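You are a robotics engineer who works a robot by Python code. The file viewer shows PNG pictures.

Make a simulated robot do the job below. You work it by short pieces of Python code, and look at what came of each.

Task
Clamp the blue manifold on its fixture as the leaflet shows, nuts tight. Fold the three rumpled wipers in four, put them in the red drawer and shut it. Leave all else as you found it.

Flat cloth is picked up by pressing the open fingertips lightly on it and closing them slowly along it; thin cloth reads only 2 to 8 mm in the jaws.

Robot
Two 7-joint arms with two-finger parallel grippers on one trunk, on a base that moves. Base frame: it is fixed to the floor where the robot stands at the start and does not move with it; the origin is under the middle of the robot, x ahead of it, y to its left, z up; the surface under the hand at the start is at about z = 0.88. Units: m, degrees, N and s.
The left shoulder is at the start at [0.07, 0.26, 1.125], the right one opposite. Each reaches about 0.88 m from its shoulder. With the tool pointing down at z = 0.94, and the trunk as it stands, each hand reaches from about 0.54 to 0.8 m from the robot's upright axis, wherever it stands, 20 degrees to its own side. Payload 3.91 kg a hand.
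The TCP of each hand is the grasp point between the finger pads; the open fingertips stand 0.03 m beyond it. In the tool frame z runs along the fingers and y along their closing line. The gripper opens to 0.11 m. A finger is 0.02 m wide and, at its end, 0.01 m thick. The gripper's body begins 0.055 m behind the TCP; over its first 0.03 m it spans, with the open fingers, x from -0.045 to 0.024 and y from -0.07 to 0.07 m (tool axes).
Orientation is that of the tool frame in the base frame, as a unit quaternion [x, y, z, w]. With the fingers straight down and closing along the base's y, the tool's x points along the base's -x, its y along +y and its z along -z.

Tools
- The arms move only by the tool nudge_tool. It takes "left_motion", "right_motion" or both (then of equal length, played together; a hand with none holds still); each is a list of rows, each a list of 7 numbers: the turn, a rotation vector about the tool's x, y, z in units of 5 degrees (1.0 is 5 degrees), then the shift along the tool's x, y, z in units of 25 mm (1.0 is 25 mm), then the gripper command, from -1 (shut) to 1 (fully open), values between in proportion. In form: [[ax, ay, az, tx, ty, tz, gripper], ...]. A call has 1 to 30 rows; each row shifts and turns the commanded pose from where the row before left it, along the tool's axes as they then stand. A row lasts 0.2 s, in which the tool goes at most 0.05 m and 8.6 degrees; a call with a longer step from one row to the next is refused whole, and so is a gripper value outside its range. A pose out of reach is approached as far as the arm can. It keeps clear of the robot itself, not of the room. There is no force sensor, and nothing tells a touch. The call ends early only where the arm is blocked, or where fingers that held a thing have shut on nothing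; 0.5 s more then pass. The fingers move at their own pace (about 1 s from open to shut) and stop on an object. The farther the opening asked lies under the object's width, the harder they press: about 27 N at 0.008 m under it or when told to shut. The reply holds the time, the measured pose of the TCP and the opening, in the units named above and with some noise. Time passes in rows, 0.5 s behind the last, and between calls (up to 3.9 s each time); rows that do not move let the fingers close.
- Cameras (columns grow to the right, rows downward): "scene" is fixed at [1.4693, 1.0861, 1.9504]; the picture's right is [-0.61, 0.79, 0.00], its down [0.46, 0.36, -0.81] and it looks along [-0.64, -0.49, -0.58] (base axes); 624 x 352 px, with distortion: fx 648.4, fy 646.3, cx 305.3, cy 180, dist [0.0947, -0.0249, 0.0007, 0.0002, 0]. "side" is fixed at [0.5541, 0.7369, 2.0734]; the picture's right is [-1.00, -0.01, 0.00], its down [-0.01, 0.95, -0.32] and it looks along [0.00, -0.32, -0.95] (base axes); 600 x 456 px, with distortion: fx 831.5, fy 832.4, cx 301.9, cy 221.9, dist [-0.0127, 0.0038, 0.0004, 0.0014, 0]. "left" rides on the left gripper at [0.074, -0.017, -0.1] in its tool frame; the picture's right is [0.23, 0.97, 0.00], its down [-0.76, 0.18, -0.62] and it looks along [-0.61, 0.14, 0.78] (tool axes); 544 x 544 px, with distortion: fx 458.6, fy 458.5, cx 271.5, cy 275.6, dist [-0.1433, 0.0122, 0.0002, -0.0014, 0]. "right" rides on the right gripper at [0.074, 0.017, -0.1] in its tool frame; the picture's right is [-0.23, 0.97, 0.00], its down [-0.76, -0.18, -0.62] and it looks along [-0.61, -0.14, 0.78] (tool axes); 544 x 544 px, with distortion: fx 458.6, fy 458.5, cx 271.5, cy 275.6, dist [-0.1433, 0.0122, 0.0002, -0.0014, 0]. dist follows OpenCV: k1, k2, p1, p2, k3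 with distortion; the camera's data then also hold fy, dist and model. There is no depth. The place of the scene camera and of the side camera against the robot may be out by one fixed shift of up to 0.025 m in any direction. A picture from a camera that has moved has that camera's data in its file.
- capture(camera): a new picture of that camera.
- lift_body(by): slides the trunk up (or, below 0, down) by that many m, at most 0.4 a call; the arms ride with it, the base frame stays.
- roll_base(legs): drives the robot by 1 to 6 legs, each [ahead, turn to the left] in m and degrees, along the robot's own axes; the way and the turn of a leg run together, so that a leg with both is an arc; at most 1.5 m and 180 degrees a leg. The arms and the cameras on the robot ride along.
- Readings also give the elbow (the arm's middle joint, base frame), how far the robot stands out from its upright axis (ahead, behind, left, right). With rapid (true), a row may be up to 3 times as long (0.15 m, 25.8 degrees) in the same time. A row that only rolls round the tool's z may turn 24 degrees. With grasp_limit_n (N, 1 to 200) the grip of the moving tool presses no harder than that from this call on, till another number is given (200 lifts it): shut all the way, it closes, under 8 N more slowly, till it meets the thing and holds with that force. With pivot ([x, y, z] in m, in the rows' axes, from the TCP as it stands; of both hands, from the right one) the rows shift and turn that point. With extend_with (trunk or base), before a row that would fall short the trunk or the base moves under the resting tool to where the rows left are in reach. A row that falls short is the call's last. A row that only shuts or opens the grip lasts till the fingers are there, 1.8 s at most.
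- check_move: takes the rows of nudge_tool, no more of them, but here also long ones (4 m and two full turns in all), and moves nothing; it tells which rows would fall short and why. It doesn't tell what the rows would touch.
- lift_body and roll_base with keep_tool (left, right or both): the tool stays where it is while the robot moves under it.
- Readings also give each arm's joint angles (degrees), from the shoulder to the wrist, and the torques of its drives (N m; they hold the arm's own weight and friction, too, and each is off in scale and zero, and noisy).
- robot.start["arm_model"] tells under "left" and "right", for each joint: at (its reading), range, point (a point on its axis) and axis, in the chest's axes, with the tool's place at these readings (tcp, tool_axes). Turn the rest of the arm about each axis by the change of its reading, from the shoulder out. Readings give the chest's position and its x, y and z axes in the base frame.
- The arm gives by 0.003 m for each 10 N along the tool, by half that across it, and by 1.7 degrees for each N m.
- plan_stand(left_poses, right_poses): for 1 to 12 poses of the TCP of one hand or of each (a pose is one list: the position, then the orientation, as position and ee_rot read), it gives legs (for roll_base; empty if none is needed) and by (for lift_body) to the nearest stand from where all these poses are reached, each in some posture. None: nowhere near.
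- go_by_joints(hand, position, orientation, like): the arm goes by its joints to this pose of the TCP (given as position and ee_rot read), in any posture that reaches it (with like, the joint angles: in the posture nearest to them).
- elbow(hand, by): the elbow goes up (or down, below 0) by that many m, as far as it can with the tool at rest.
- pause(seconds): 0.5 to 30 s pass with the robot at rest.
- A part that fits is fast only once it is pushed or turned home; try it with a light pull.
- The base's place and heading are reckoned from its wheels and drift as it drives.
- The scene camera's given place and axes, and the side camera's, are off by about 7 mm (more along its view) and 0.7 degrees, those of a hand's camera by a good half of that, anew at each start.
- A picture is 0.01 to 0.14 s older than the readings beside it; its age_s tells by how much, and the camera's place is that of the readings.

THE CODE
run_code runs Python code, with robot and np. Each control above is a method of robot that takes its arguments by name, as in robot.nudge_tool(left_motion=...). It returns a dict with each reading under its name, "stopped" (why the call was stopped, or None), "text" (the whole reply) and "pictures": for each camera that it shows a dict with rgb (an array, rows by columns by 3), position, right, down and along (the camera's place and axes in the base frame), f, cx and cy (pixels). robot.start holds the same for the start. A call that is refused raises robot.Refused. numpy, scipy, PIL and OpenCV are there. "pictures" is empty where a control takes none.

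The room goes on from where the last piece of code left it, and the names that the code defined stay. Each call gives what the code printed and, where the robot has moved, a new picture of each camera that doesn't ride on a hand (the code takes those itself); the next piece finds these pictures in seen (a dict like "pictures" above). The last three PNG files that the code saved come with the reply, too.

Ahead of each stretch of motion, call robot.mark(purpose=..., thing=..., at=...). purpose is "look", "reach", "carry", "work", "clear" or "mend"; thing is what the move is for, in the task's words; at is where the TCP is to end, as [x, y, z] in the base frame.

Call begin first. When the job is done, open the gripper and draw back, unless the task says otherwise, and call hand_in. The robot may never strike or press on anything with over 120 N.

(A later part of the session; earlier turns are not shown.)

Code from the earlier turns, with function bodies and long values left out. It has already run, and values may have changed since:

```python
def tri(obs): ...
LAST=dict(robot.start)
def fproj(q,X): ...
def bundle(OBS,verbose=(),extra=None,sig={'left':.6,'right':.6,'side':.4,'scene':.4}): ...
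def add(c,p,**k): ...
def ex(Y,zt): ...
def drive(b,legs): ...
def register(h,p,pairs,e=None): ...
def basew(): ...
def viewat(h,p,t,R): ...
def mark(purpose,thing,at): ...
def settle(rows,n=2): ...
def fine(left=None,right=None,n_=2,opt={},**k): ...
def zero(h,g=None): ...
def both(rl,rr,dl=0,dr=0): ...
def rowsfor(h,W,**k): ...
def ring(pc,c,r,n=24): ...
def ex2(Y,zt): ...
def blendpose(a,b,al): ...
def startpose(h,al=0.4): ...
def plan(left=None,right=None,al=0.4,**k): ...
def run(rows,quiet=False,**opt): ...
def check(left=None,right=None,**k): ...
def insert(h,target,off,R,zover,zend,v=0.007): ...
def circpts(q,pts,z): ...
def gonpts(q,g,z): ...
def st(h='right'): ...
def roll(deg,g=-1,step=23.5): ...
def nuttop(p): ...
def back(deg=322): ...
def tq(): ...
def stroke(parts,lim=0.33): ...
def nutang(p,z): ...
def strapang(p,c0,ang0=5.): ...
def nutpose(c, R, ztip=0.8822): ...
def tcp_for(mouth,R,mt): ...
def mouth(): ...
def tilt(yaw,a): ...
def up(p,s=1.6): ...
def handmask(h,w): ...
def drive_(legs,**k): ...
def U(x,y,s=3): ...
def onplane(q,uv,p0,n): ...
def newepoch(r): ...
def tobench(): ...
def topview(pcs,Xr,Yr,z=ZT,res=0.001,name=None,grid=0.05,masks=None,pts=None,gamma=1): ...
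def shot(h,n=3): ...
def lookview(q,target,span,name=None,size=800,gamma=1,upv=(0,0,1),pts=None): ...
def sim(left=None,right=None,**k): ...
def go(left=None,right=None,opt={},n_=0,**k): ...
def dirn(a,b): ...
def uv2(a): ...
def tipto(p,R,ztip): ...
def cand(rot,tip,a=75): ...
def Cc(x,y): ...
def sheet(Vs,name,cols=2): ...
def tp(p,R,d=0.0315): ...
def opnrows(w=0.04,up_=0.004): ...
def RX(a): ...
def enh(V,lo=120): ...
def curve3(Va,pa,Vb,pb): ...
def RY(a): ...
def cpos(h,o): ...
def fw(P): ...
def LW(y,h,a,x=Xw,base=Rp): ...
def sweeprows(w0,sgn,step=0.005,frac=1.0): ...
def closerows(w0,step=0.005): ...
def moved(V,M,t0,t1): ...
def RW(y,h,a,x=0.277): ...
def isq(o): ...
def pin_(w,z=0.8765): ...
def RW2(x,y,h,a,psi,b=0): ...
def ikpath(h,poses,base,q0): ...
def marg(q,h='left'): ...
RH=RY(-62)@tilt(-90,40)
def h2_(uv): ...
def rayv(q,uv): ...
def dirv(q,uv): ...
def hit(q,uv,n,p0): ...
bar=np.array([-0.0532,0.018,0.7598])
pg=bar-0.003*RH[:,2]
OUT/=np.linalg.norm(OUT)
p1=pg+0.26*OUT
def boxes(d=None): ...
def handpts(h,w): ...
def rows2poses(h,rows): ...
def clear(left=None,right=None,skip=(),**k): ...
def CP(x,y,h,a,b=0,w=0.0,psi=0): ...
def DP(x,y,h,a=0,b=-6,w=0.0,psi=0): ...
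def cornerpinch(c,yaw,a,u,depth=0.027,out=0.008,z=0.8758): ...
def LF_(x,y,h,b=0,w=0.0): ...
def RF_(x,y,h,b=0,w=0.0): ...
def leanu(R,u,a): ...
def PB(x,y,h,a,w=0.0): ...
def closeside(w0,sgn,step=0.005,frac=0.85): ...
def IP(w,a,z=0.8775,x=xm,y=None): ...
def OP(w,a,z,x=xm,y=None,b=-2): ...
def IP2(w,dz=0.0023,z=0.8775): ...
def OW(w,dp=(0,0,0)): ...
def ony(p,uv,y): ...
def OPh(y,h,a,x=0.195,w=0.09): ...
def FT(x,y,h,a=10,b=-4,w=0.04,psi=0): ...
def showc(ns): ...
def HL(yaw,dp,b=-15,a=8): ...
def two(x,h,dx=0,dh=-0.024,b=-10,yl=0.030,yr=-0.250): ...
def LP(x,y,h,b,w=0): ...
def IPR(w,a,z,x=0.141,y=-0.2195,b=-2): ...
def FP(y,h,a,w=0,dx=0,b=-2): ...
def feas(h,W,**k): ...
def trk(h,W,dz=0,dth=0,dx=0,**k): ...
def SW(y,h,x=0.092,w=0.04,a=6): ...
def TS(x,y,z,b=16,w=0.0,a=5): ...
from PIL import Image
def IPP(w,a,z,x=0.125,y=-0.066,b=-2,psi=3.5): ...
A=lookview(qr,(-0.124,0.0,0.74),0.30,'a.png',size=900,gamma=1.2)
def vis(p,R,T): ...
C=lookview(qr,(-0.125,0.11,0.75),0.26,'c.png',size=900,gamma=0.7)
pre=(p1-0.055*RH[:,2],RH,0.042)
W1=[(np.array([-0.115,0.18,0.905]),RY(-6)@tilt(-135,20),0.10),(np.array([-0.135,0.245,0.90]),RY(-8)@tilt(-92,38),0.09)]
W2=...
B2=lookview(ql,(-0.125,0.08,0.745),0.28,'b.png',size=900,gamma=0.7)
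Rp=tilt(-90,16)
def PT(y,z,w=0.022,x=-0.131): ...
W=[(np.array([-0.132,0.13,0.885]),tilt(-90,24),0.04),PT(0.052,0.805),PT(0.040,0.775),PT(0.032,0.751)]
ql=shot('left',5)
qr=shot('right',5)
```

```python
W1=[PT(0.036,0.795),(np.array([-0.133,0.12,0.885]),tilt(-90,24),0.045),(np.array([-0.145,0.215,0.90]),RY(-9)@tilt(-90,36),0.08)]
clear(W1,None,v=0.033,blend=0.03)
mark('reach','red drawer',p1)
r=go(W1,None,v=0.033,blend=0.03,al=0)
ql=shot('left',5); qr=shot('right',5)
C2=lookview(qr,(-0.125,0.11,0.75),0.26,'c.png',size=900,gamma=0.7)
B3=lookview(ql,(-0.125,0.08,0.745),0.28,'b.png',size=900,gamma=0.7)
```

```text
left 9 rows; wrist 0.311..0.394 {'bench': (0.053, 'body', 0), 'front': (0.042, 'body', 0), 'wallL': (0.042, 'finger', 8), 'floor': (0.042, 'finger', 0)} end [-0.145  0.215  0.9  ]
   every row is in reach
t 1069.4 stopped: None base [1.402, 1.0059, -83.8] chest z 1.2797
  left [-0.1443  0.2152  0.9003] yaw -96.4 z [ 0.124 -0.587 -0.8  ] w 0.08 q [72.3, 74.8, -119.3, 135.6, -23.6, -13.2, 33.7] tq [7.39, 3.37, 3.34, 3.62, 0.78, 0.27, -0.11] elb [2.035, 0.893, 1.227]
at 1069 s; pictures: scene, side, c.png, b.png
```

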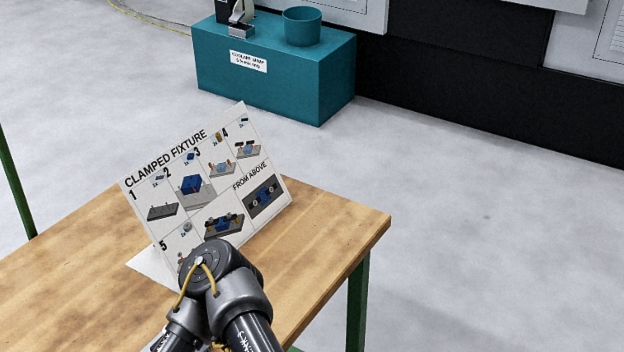

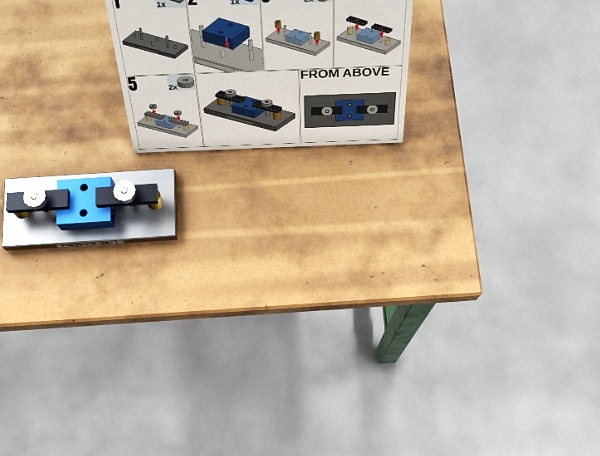

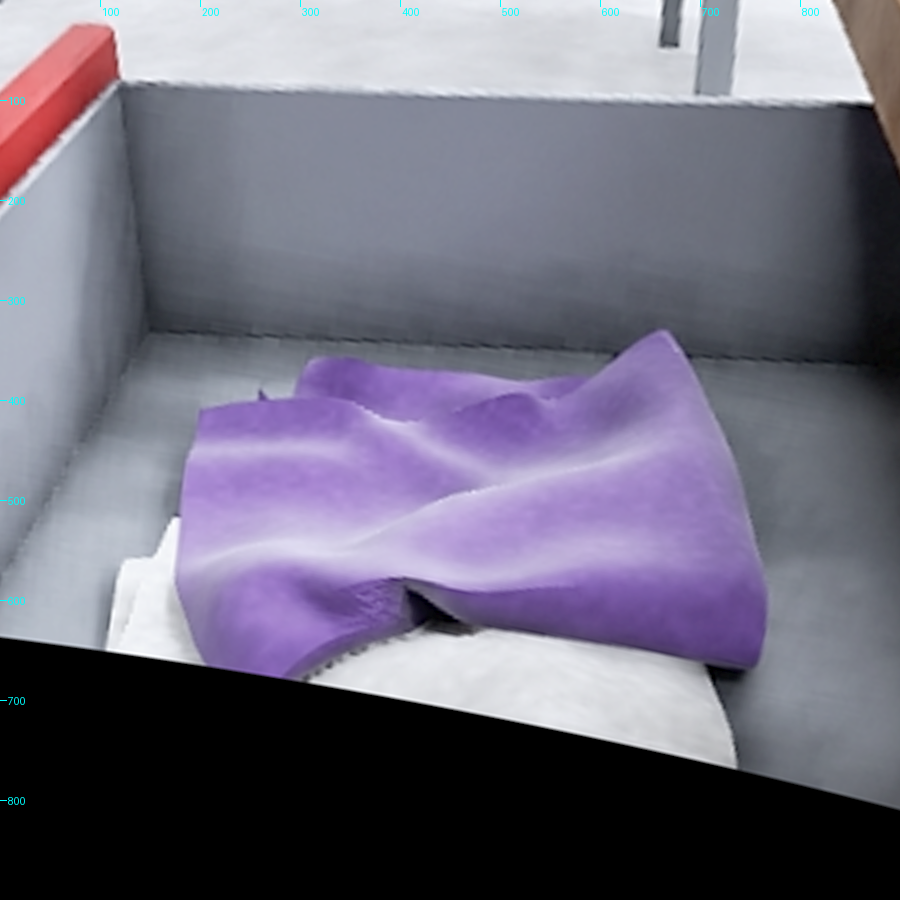

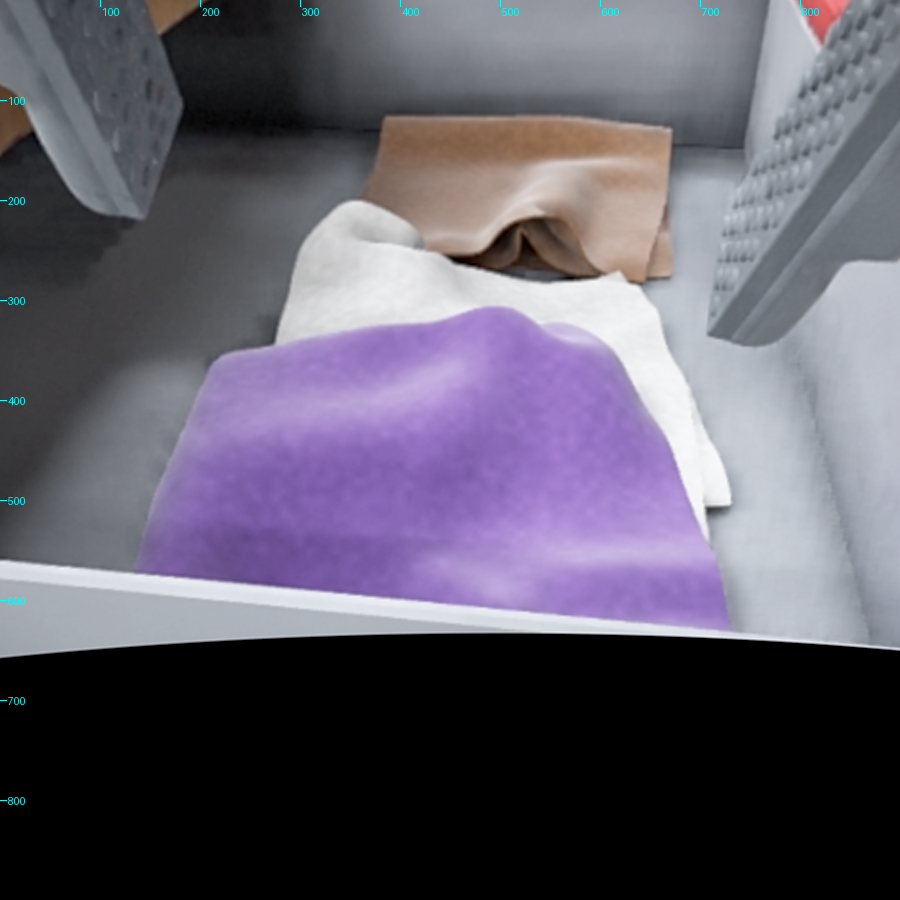

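```python
print(tri([(B3,(497,307)),(C2,(395,575))]))
W2=[(np.array([-0.20,0.275,0.895]),RY(-22)@tilt(-90,39),0.07),(np.array([-0.285,0.31,0.885]),RY(-40)@tilt(-90,40),0.06),(np.array([-0.365,0.22,0.85]),RY(-55)@tilt(-90,40),0.045),(pre[0]+np.array([-0.012,0.04,0.012]),RH,0.042),pre]
clear(W2,None,v=0.035,w=8,blend=0.04)
r=go(W2,None,v=0.035,w=8,blend=0.04)
ql=shot('left',5)
bar1=bar+0.26*OUT
pts=np.array([bar1+np.array([0.011*t,-t,0]) for t in np.linspace(-0.06,0.12,7)])
B3=lookview(ql,bar1,0.2,'b.png',size=800,gamma=0.8,pts=pts)
```

```text
(array([-0.1311,  0.0267,  0.7667]), [0.0021, 0.0021])
left 15 rows; wrist 0.319..0.448 {'front': (0.026, 'finger', 2), 'wallL': (0.035, 'finger', 1), 'handle': (0.015, 'finger', 14)} end [-0.352  0.052  0.781]
   every row is in reach
t 1072.7 stopped: None base [1.402, 1.0059, -83.8] chest z 1.2796
  left [-0.3527  0.0526  0.7809] yaw -126.7 z [ 0.674 -0.645 -0.36 ] w 0.0418 q [-10.1, 38.5, -111.3, 107.1, 66.1, 6.2, -66.1] tq [-5.75, 5.1, -2.72, 5.8, 0.04, 0.84, -0.08] elb [1.871, 1.057, 0.972]
at 1073 s; pictures: scene, side, b.png
```

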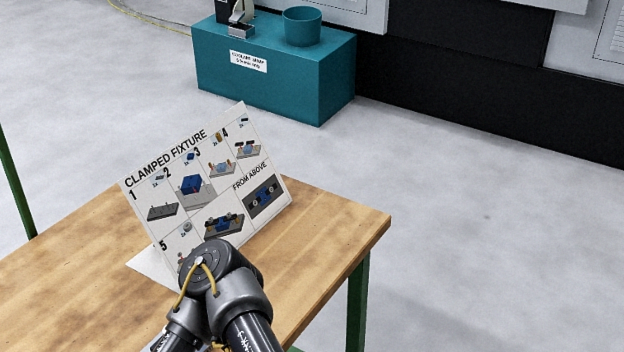

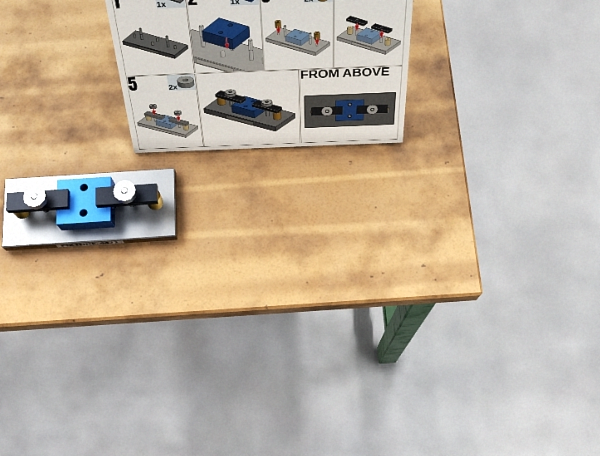

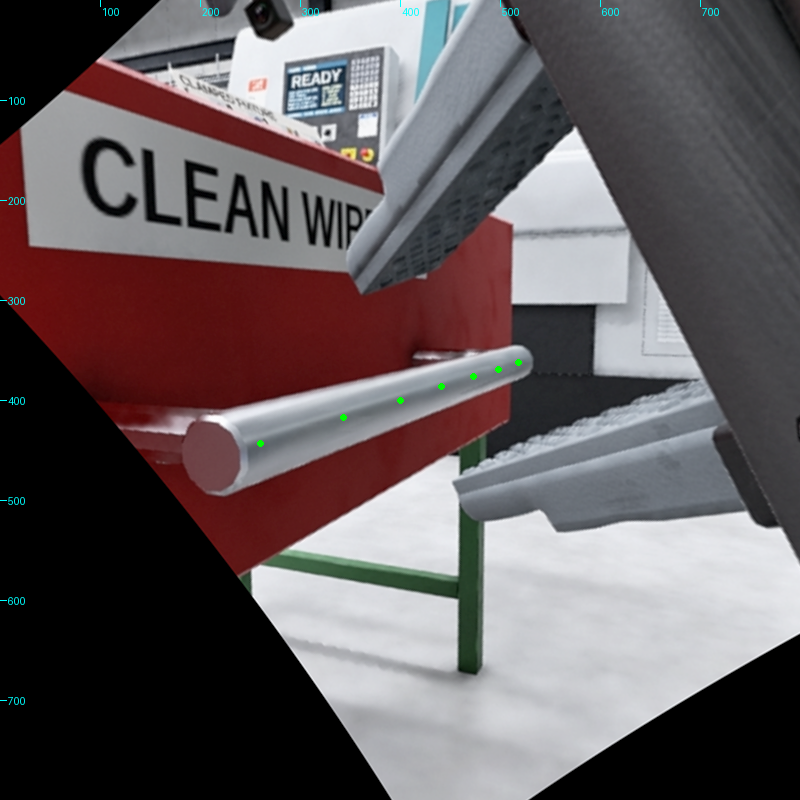

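```python
r=go([(p1,RH,0.034)],None,v=0.022); st('left')
r=run({'left':[[0,0,0,0,0,0,-1]]}); st('left')
W=[(pg+0.008*OUT,RH,0.0)]
sim(W,None,v=0.02,al=0)
if 0.010<LAST['left_grip_width']<0.017:
    mark('work','red drawer',pg)
    r=go(W,None,v=0.02,al=0); st('left')
ql=shot('left',5); qr=shot('right',5)
Image.fromarray(np.hstack([ql['rgb'],qr['rgb']]).astype(np.uint8)).save('both.png')
```

```text
t 1074.1 stopped: None base [1.402, 1.0059, -83.8] chest z 1.2796
  left [-0.3149  0.0176  0.7614] yaw -126.7 z [ 0.675 -0.645 -0.357] w 0.0348 q [-6.7, 33.7, -108.0, 103.7, 62.3, 1.3, -63.9] tq [-4.57, 3.18, -2.29, 6.0, 0.08, 0.86, -0.17] elb [1.845, 1.035, 0.952]
  meas z 0.7614 cmd z 0.7609  xy err [0.0003 0.0005]  yaw lag 0.1
t 1074.9 stopped: None base [1.402, 1.0059, -83.8] chest z 1.2797
  left [-0.3149  0.0168  0.7625] yaw -126.6 z [ 0.677 -0.645 -0.355] w 0.0136 q [-6.8, 33.6, -108.0, 103.8, 62.4, 1.4, -64.0] tq [-5.92, 3.88, -3.33, 4.23, -0.41, 0.02, -0.17] elb [1.845, 1.036, 0.952]
  meas z 0.7625 cmd z 0.7609  xy err [ 0.0003 -0.0002]  yaw lag 0.2
left 15 rows; end q [ 20.  35. -98. 100.  40. -14. -40.] max err 0.00 elbow [-0.25  0.4   0.97]
t 1078.3 stopped: None base [1.402, 1.0059, -83.8] chest z 1.2789
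  left [-0.0657  0.0187  0.7627] yaw -126.9 z [ 0.671 -0.649 -0.358] w 0.0136 q [21.2, 35.0, -99.3, 100.4, 39.7, -13.3, -39.0] tq [6.86, 4.85, 3.03, 2.35, 1.21, -0.58, -0.29] elb [1.87, 0.875, 0.972]
  meas z 0.7627 cmd z 0.7609  xy err [-0.0024 -0.0011]  yaw lag 0.3
at 1078 s; pictures: scene, side, both.png
```

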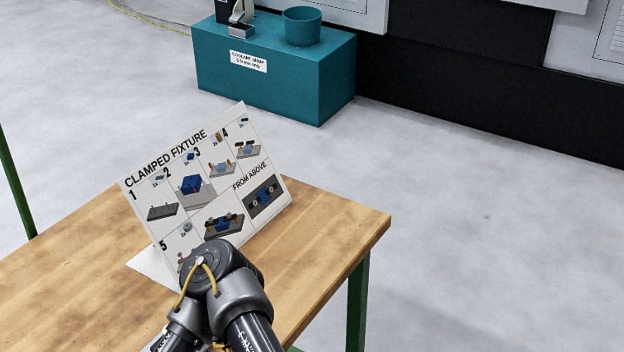

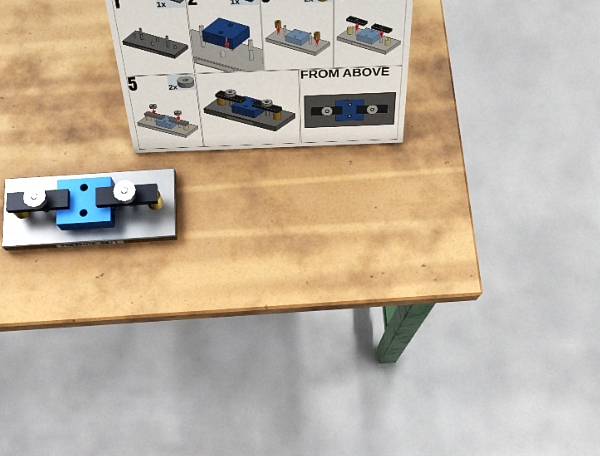

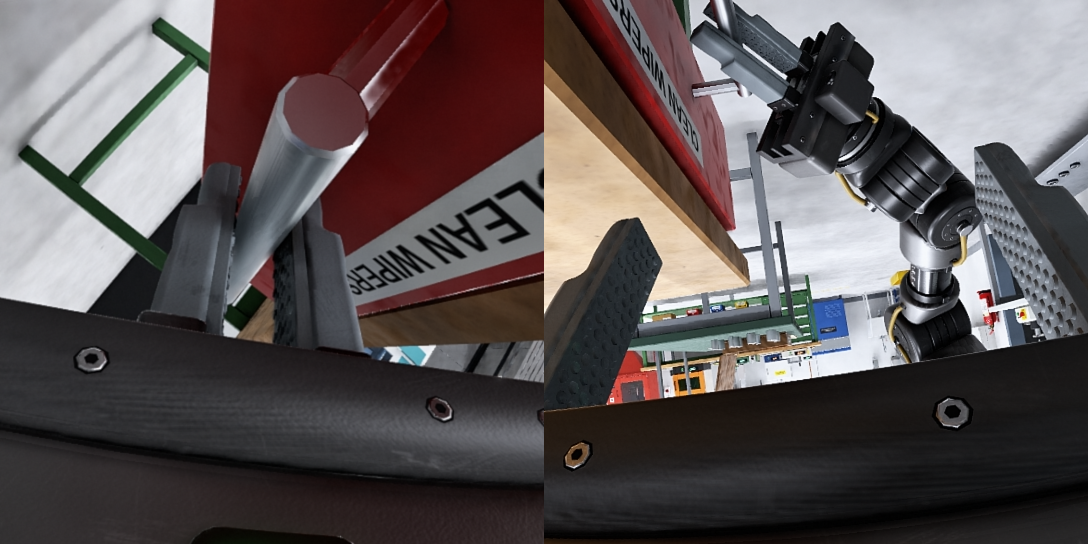

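```python
r=go([(pg-0.007*OUT,RH,0.0)],None,v=0.005,al=0,n_=1); st('left')
ql2=shot('left',5); qr=shot('right',5)
Image.fromarray(np.hstack([ql2['rgb'],qr['rgb']]).astype(np.uint8)).save('both.png')
```

```text
t 1079.6 stopped: None base [1.402, 1.006, -83.7] chest z 1.2789
  left [-0.0565  0.0188  0.7626] yaw -126.8 z [ 0.671 -0.648 -0.36 ] w 0.0136 q [22.1, 34.8, -98.7, 99.6, 38.3, -13.5, -37.7] tq [12.37, 6.32, 6.65, 0.56, 2.78, -1.01, -0.21] elb [1.87, 0.87, 0.973]
  meas z 0.7626 cmd z 0.7609  xy err [-0.0083 -0.0012]  yaw lag 0.3
at 1080 s; pictures: scene, side, both.png
```

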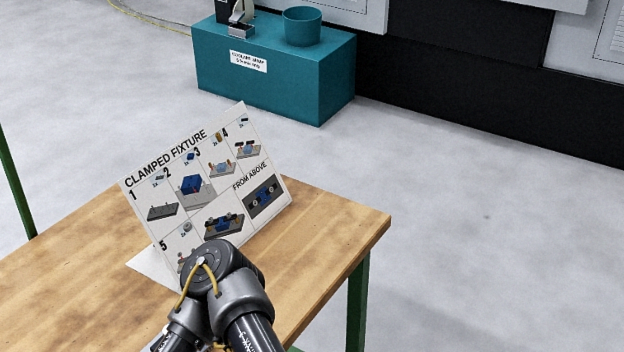

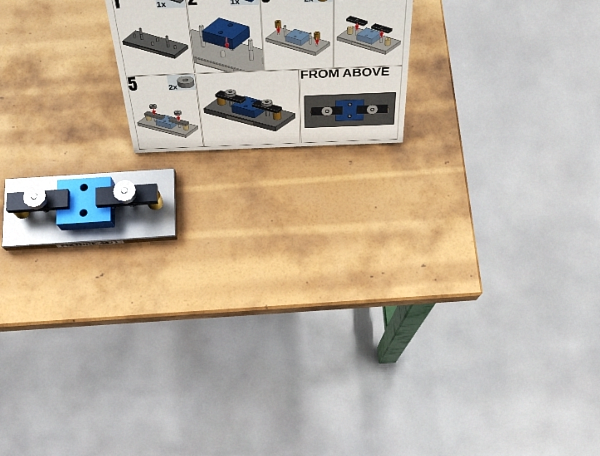

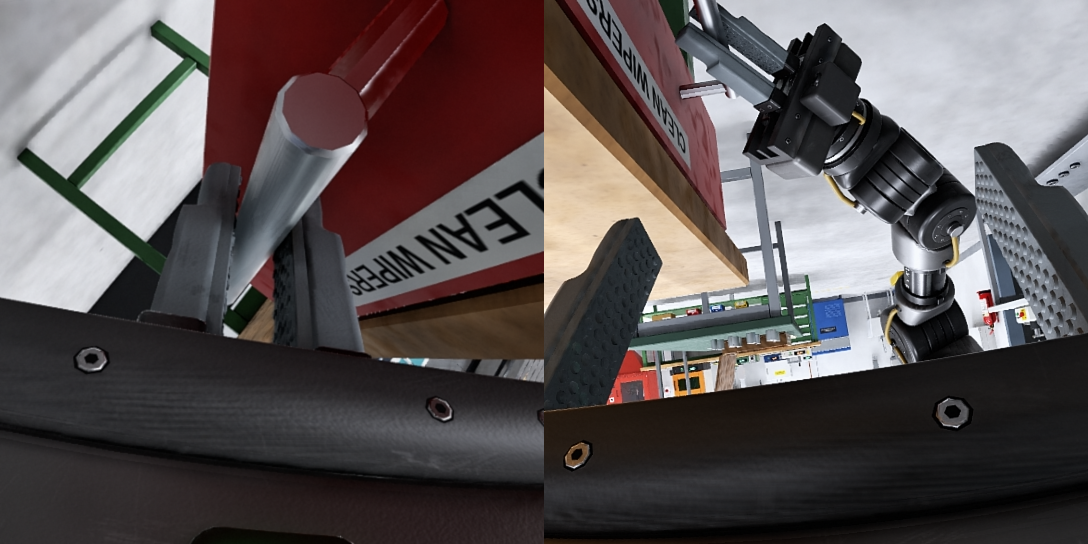

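```python
ph=np.array([-0.0545,0.0195,0.7615])
endL=(ph-0.16*RH[:,2]+np.array([-0.03,0.02,0.015]),RH,0.09)
mark('clear','red drawer',endL[0])
rows,_=plan([(ph,RH,0.012),(ph,RH,0.045)],None,n=4,al=0); run(rows,quiet=True)
print(LAST['left_grip_width'])
WL=[(ph-0.06*RH[:,2],RH,0.05),endL]
WR=[(np.array([-0.13,-0.26,0.98]),tilt(95,34),0.105)]
clear(WL,WR,v=0.028,skip=('front','handle','wallL','wallR','floor'))
r=go(WL,WR,v=0.028,blend=0.02)
ql=shot('left',5); qr=shot('right',5)
pts=np.array([bar+np.array([0.011*t,-t,0]) for t in np.linspace(-0.06,0.12,7)])
B3=lookview(ql,bar+[0,-0.02,0.02],0.34,'b.png',size=800,gamma=0.8,pts=pts)
Image.fromarray(np.hstack([ql['rgb'],qr['rgb']]).astype(np.uint8)).save('both.png')
```

```text
0.0444
left 9 rows; wrist 0.383..0.479 {'bench': (0.046, 'body', 0)} end [-0.193  0.142  0.834]
right 9 rows; wrist 0.280..0.342 {'bench': (0.058, 'finger', 0)} end [-0.13 -0.26  0.98]
   every row is in reach
t 1083.7 stopped: None base [1.402, 1.0059, -83.8] chest z 1.2797
  left [-0.1929  0.1425  0.8339] yaw -126.5 z [ 0.677 -0.643 -0.359] w 0.0905 q [8.9, 57.9, -105.1, 122.8, 50.8, -2.2, -52.9] tq [0.61, 9.01, -0.08, 5.61, 0.45, 0.87, -0.1] elb [1.973, 0.974, 1.055]
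  right [-0.1298 -0.2595  0.9794] yaw 95.0 z [-0.047  0.558 -0.828] w 0.105 q [109.0, 52.4, -146.9, 143.8, -20.2, -11.0, 62.7] tq [12.39, -5.34, 4.43, 3.35, 1.03, 0.18, 0.17] elb [0.889, 0.638, 1.335]
at 1084 s; pictures: scene, side, b.png, both.png
```

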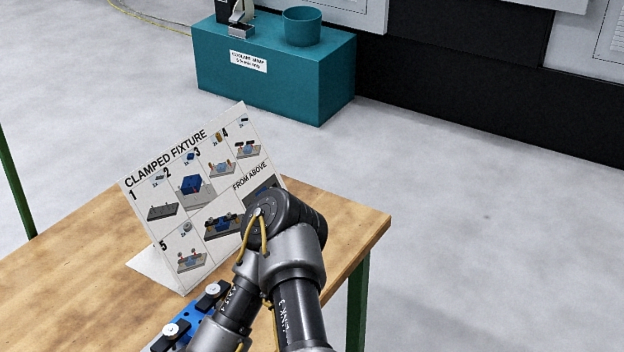

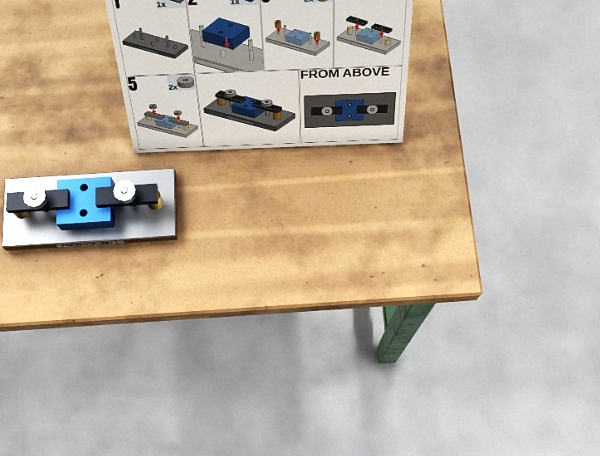

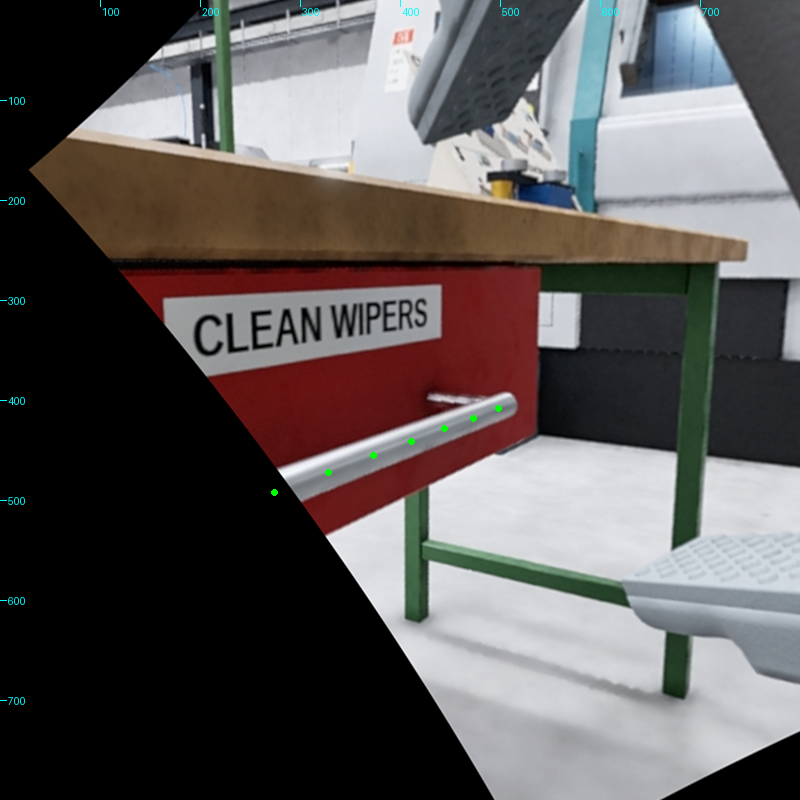

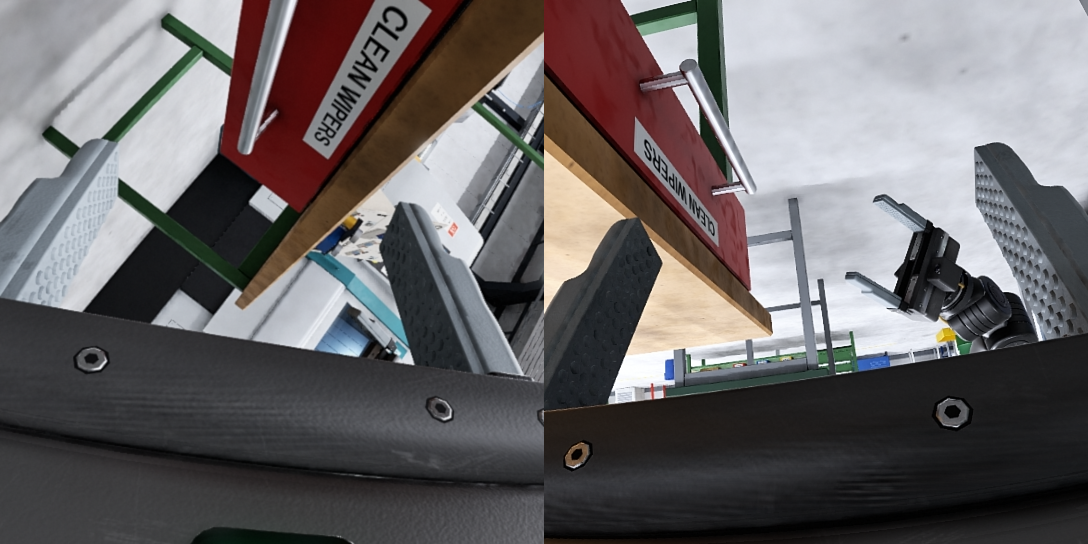

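Request:
hand_in()

```text
Handed in.
```

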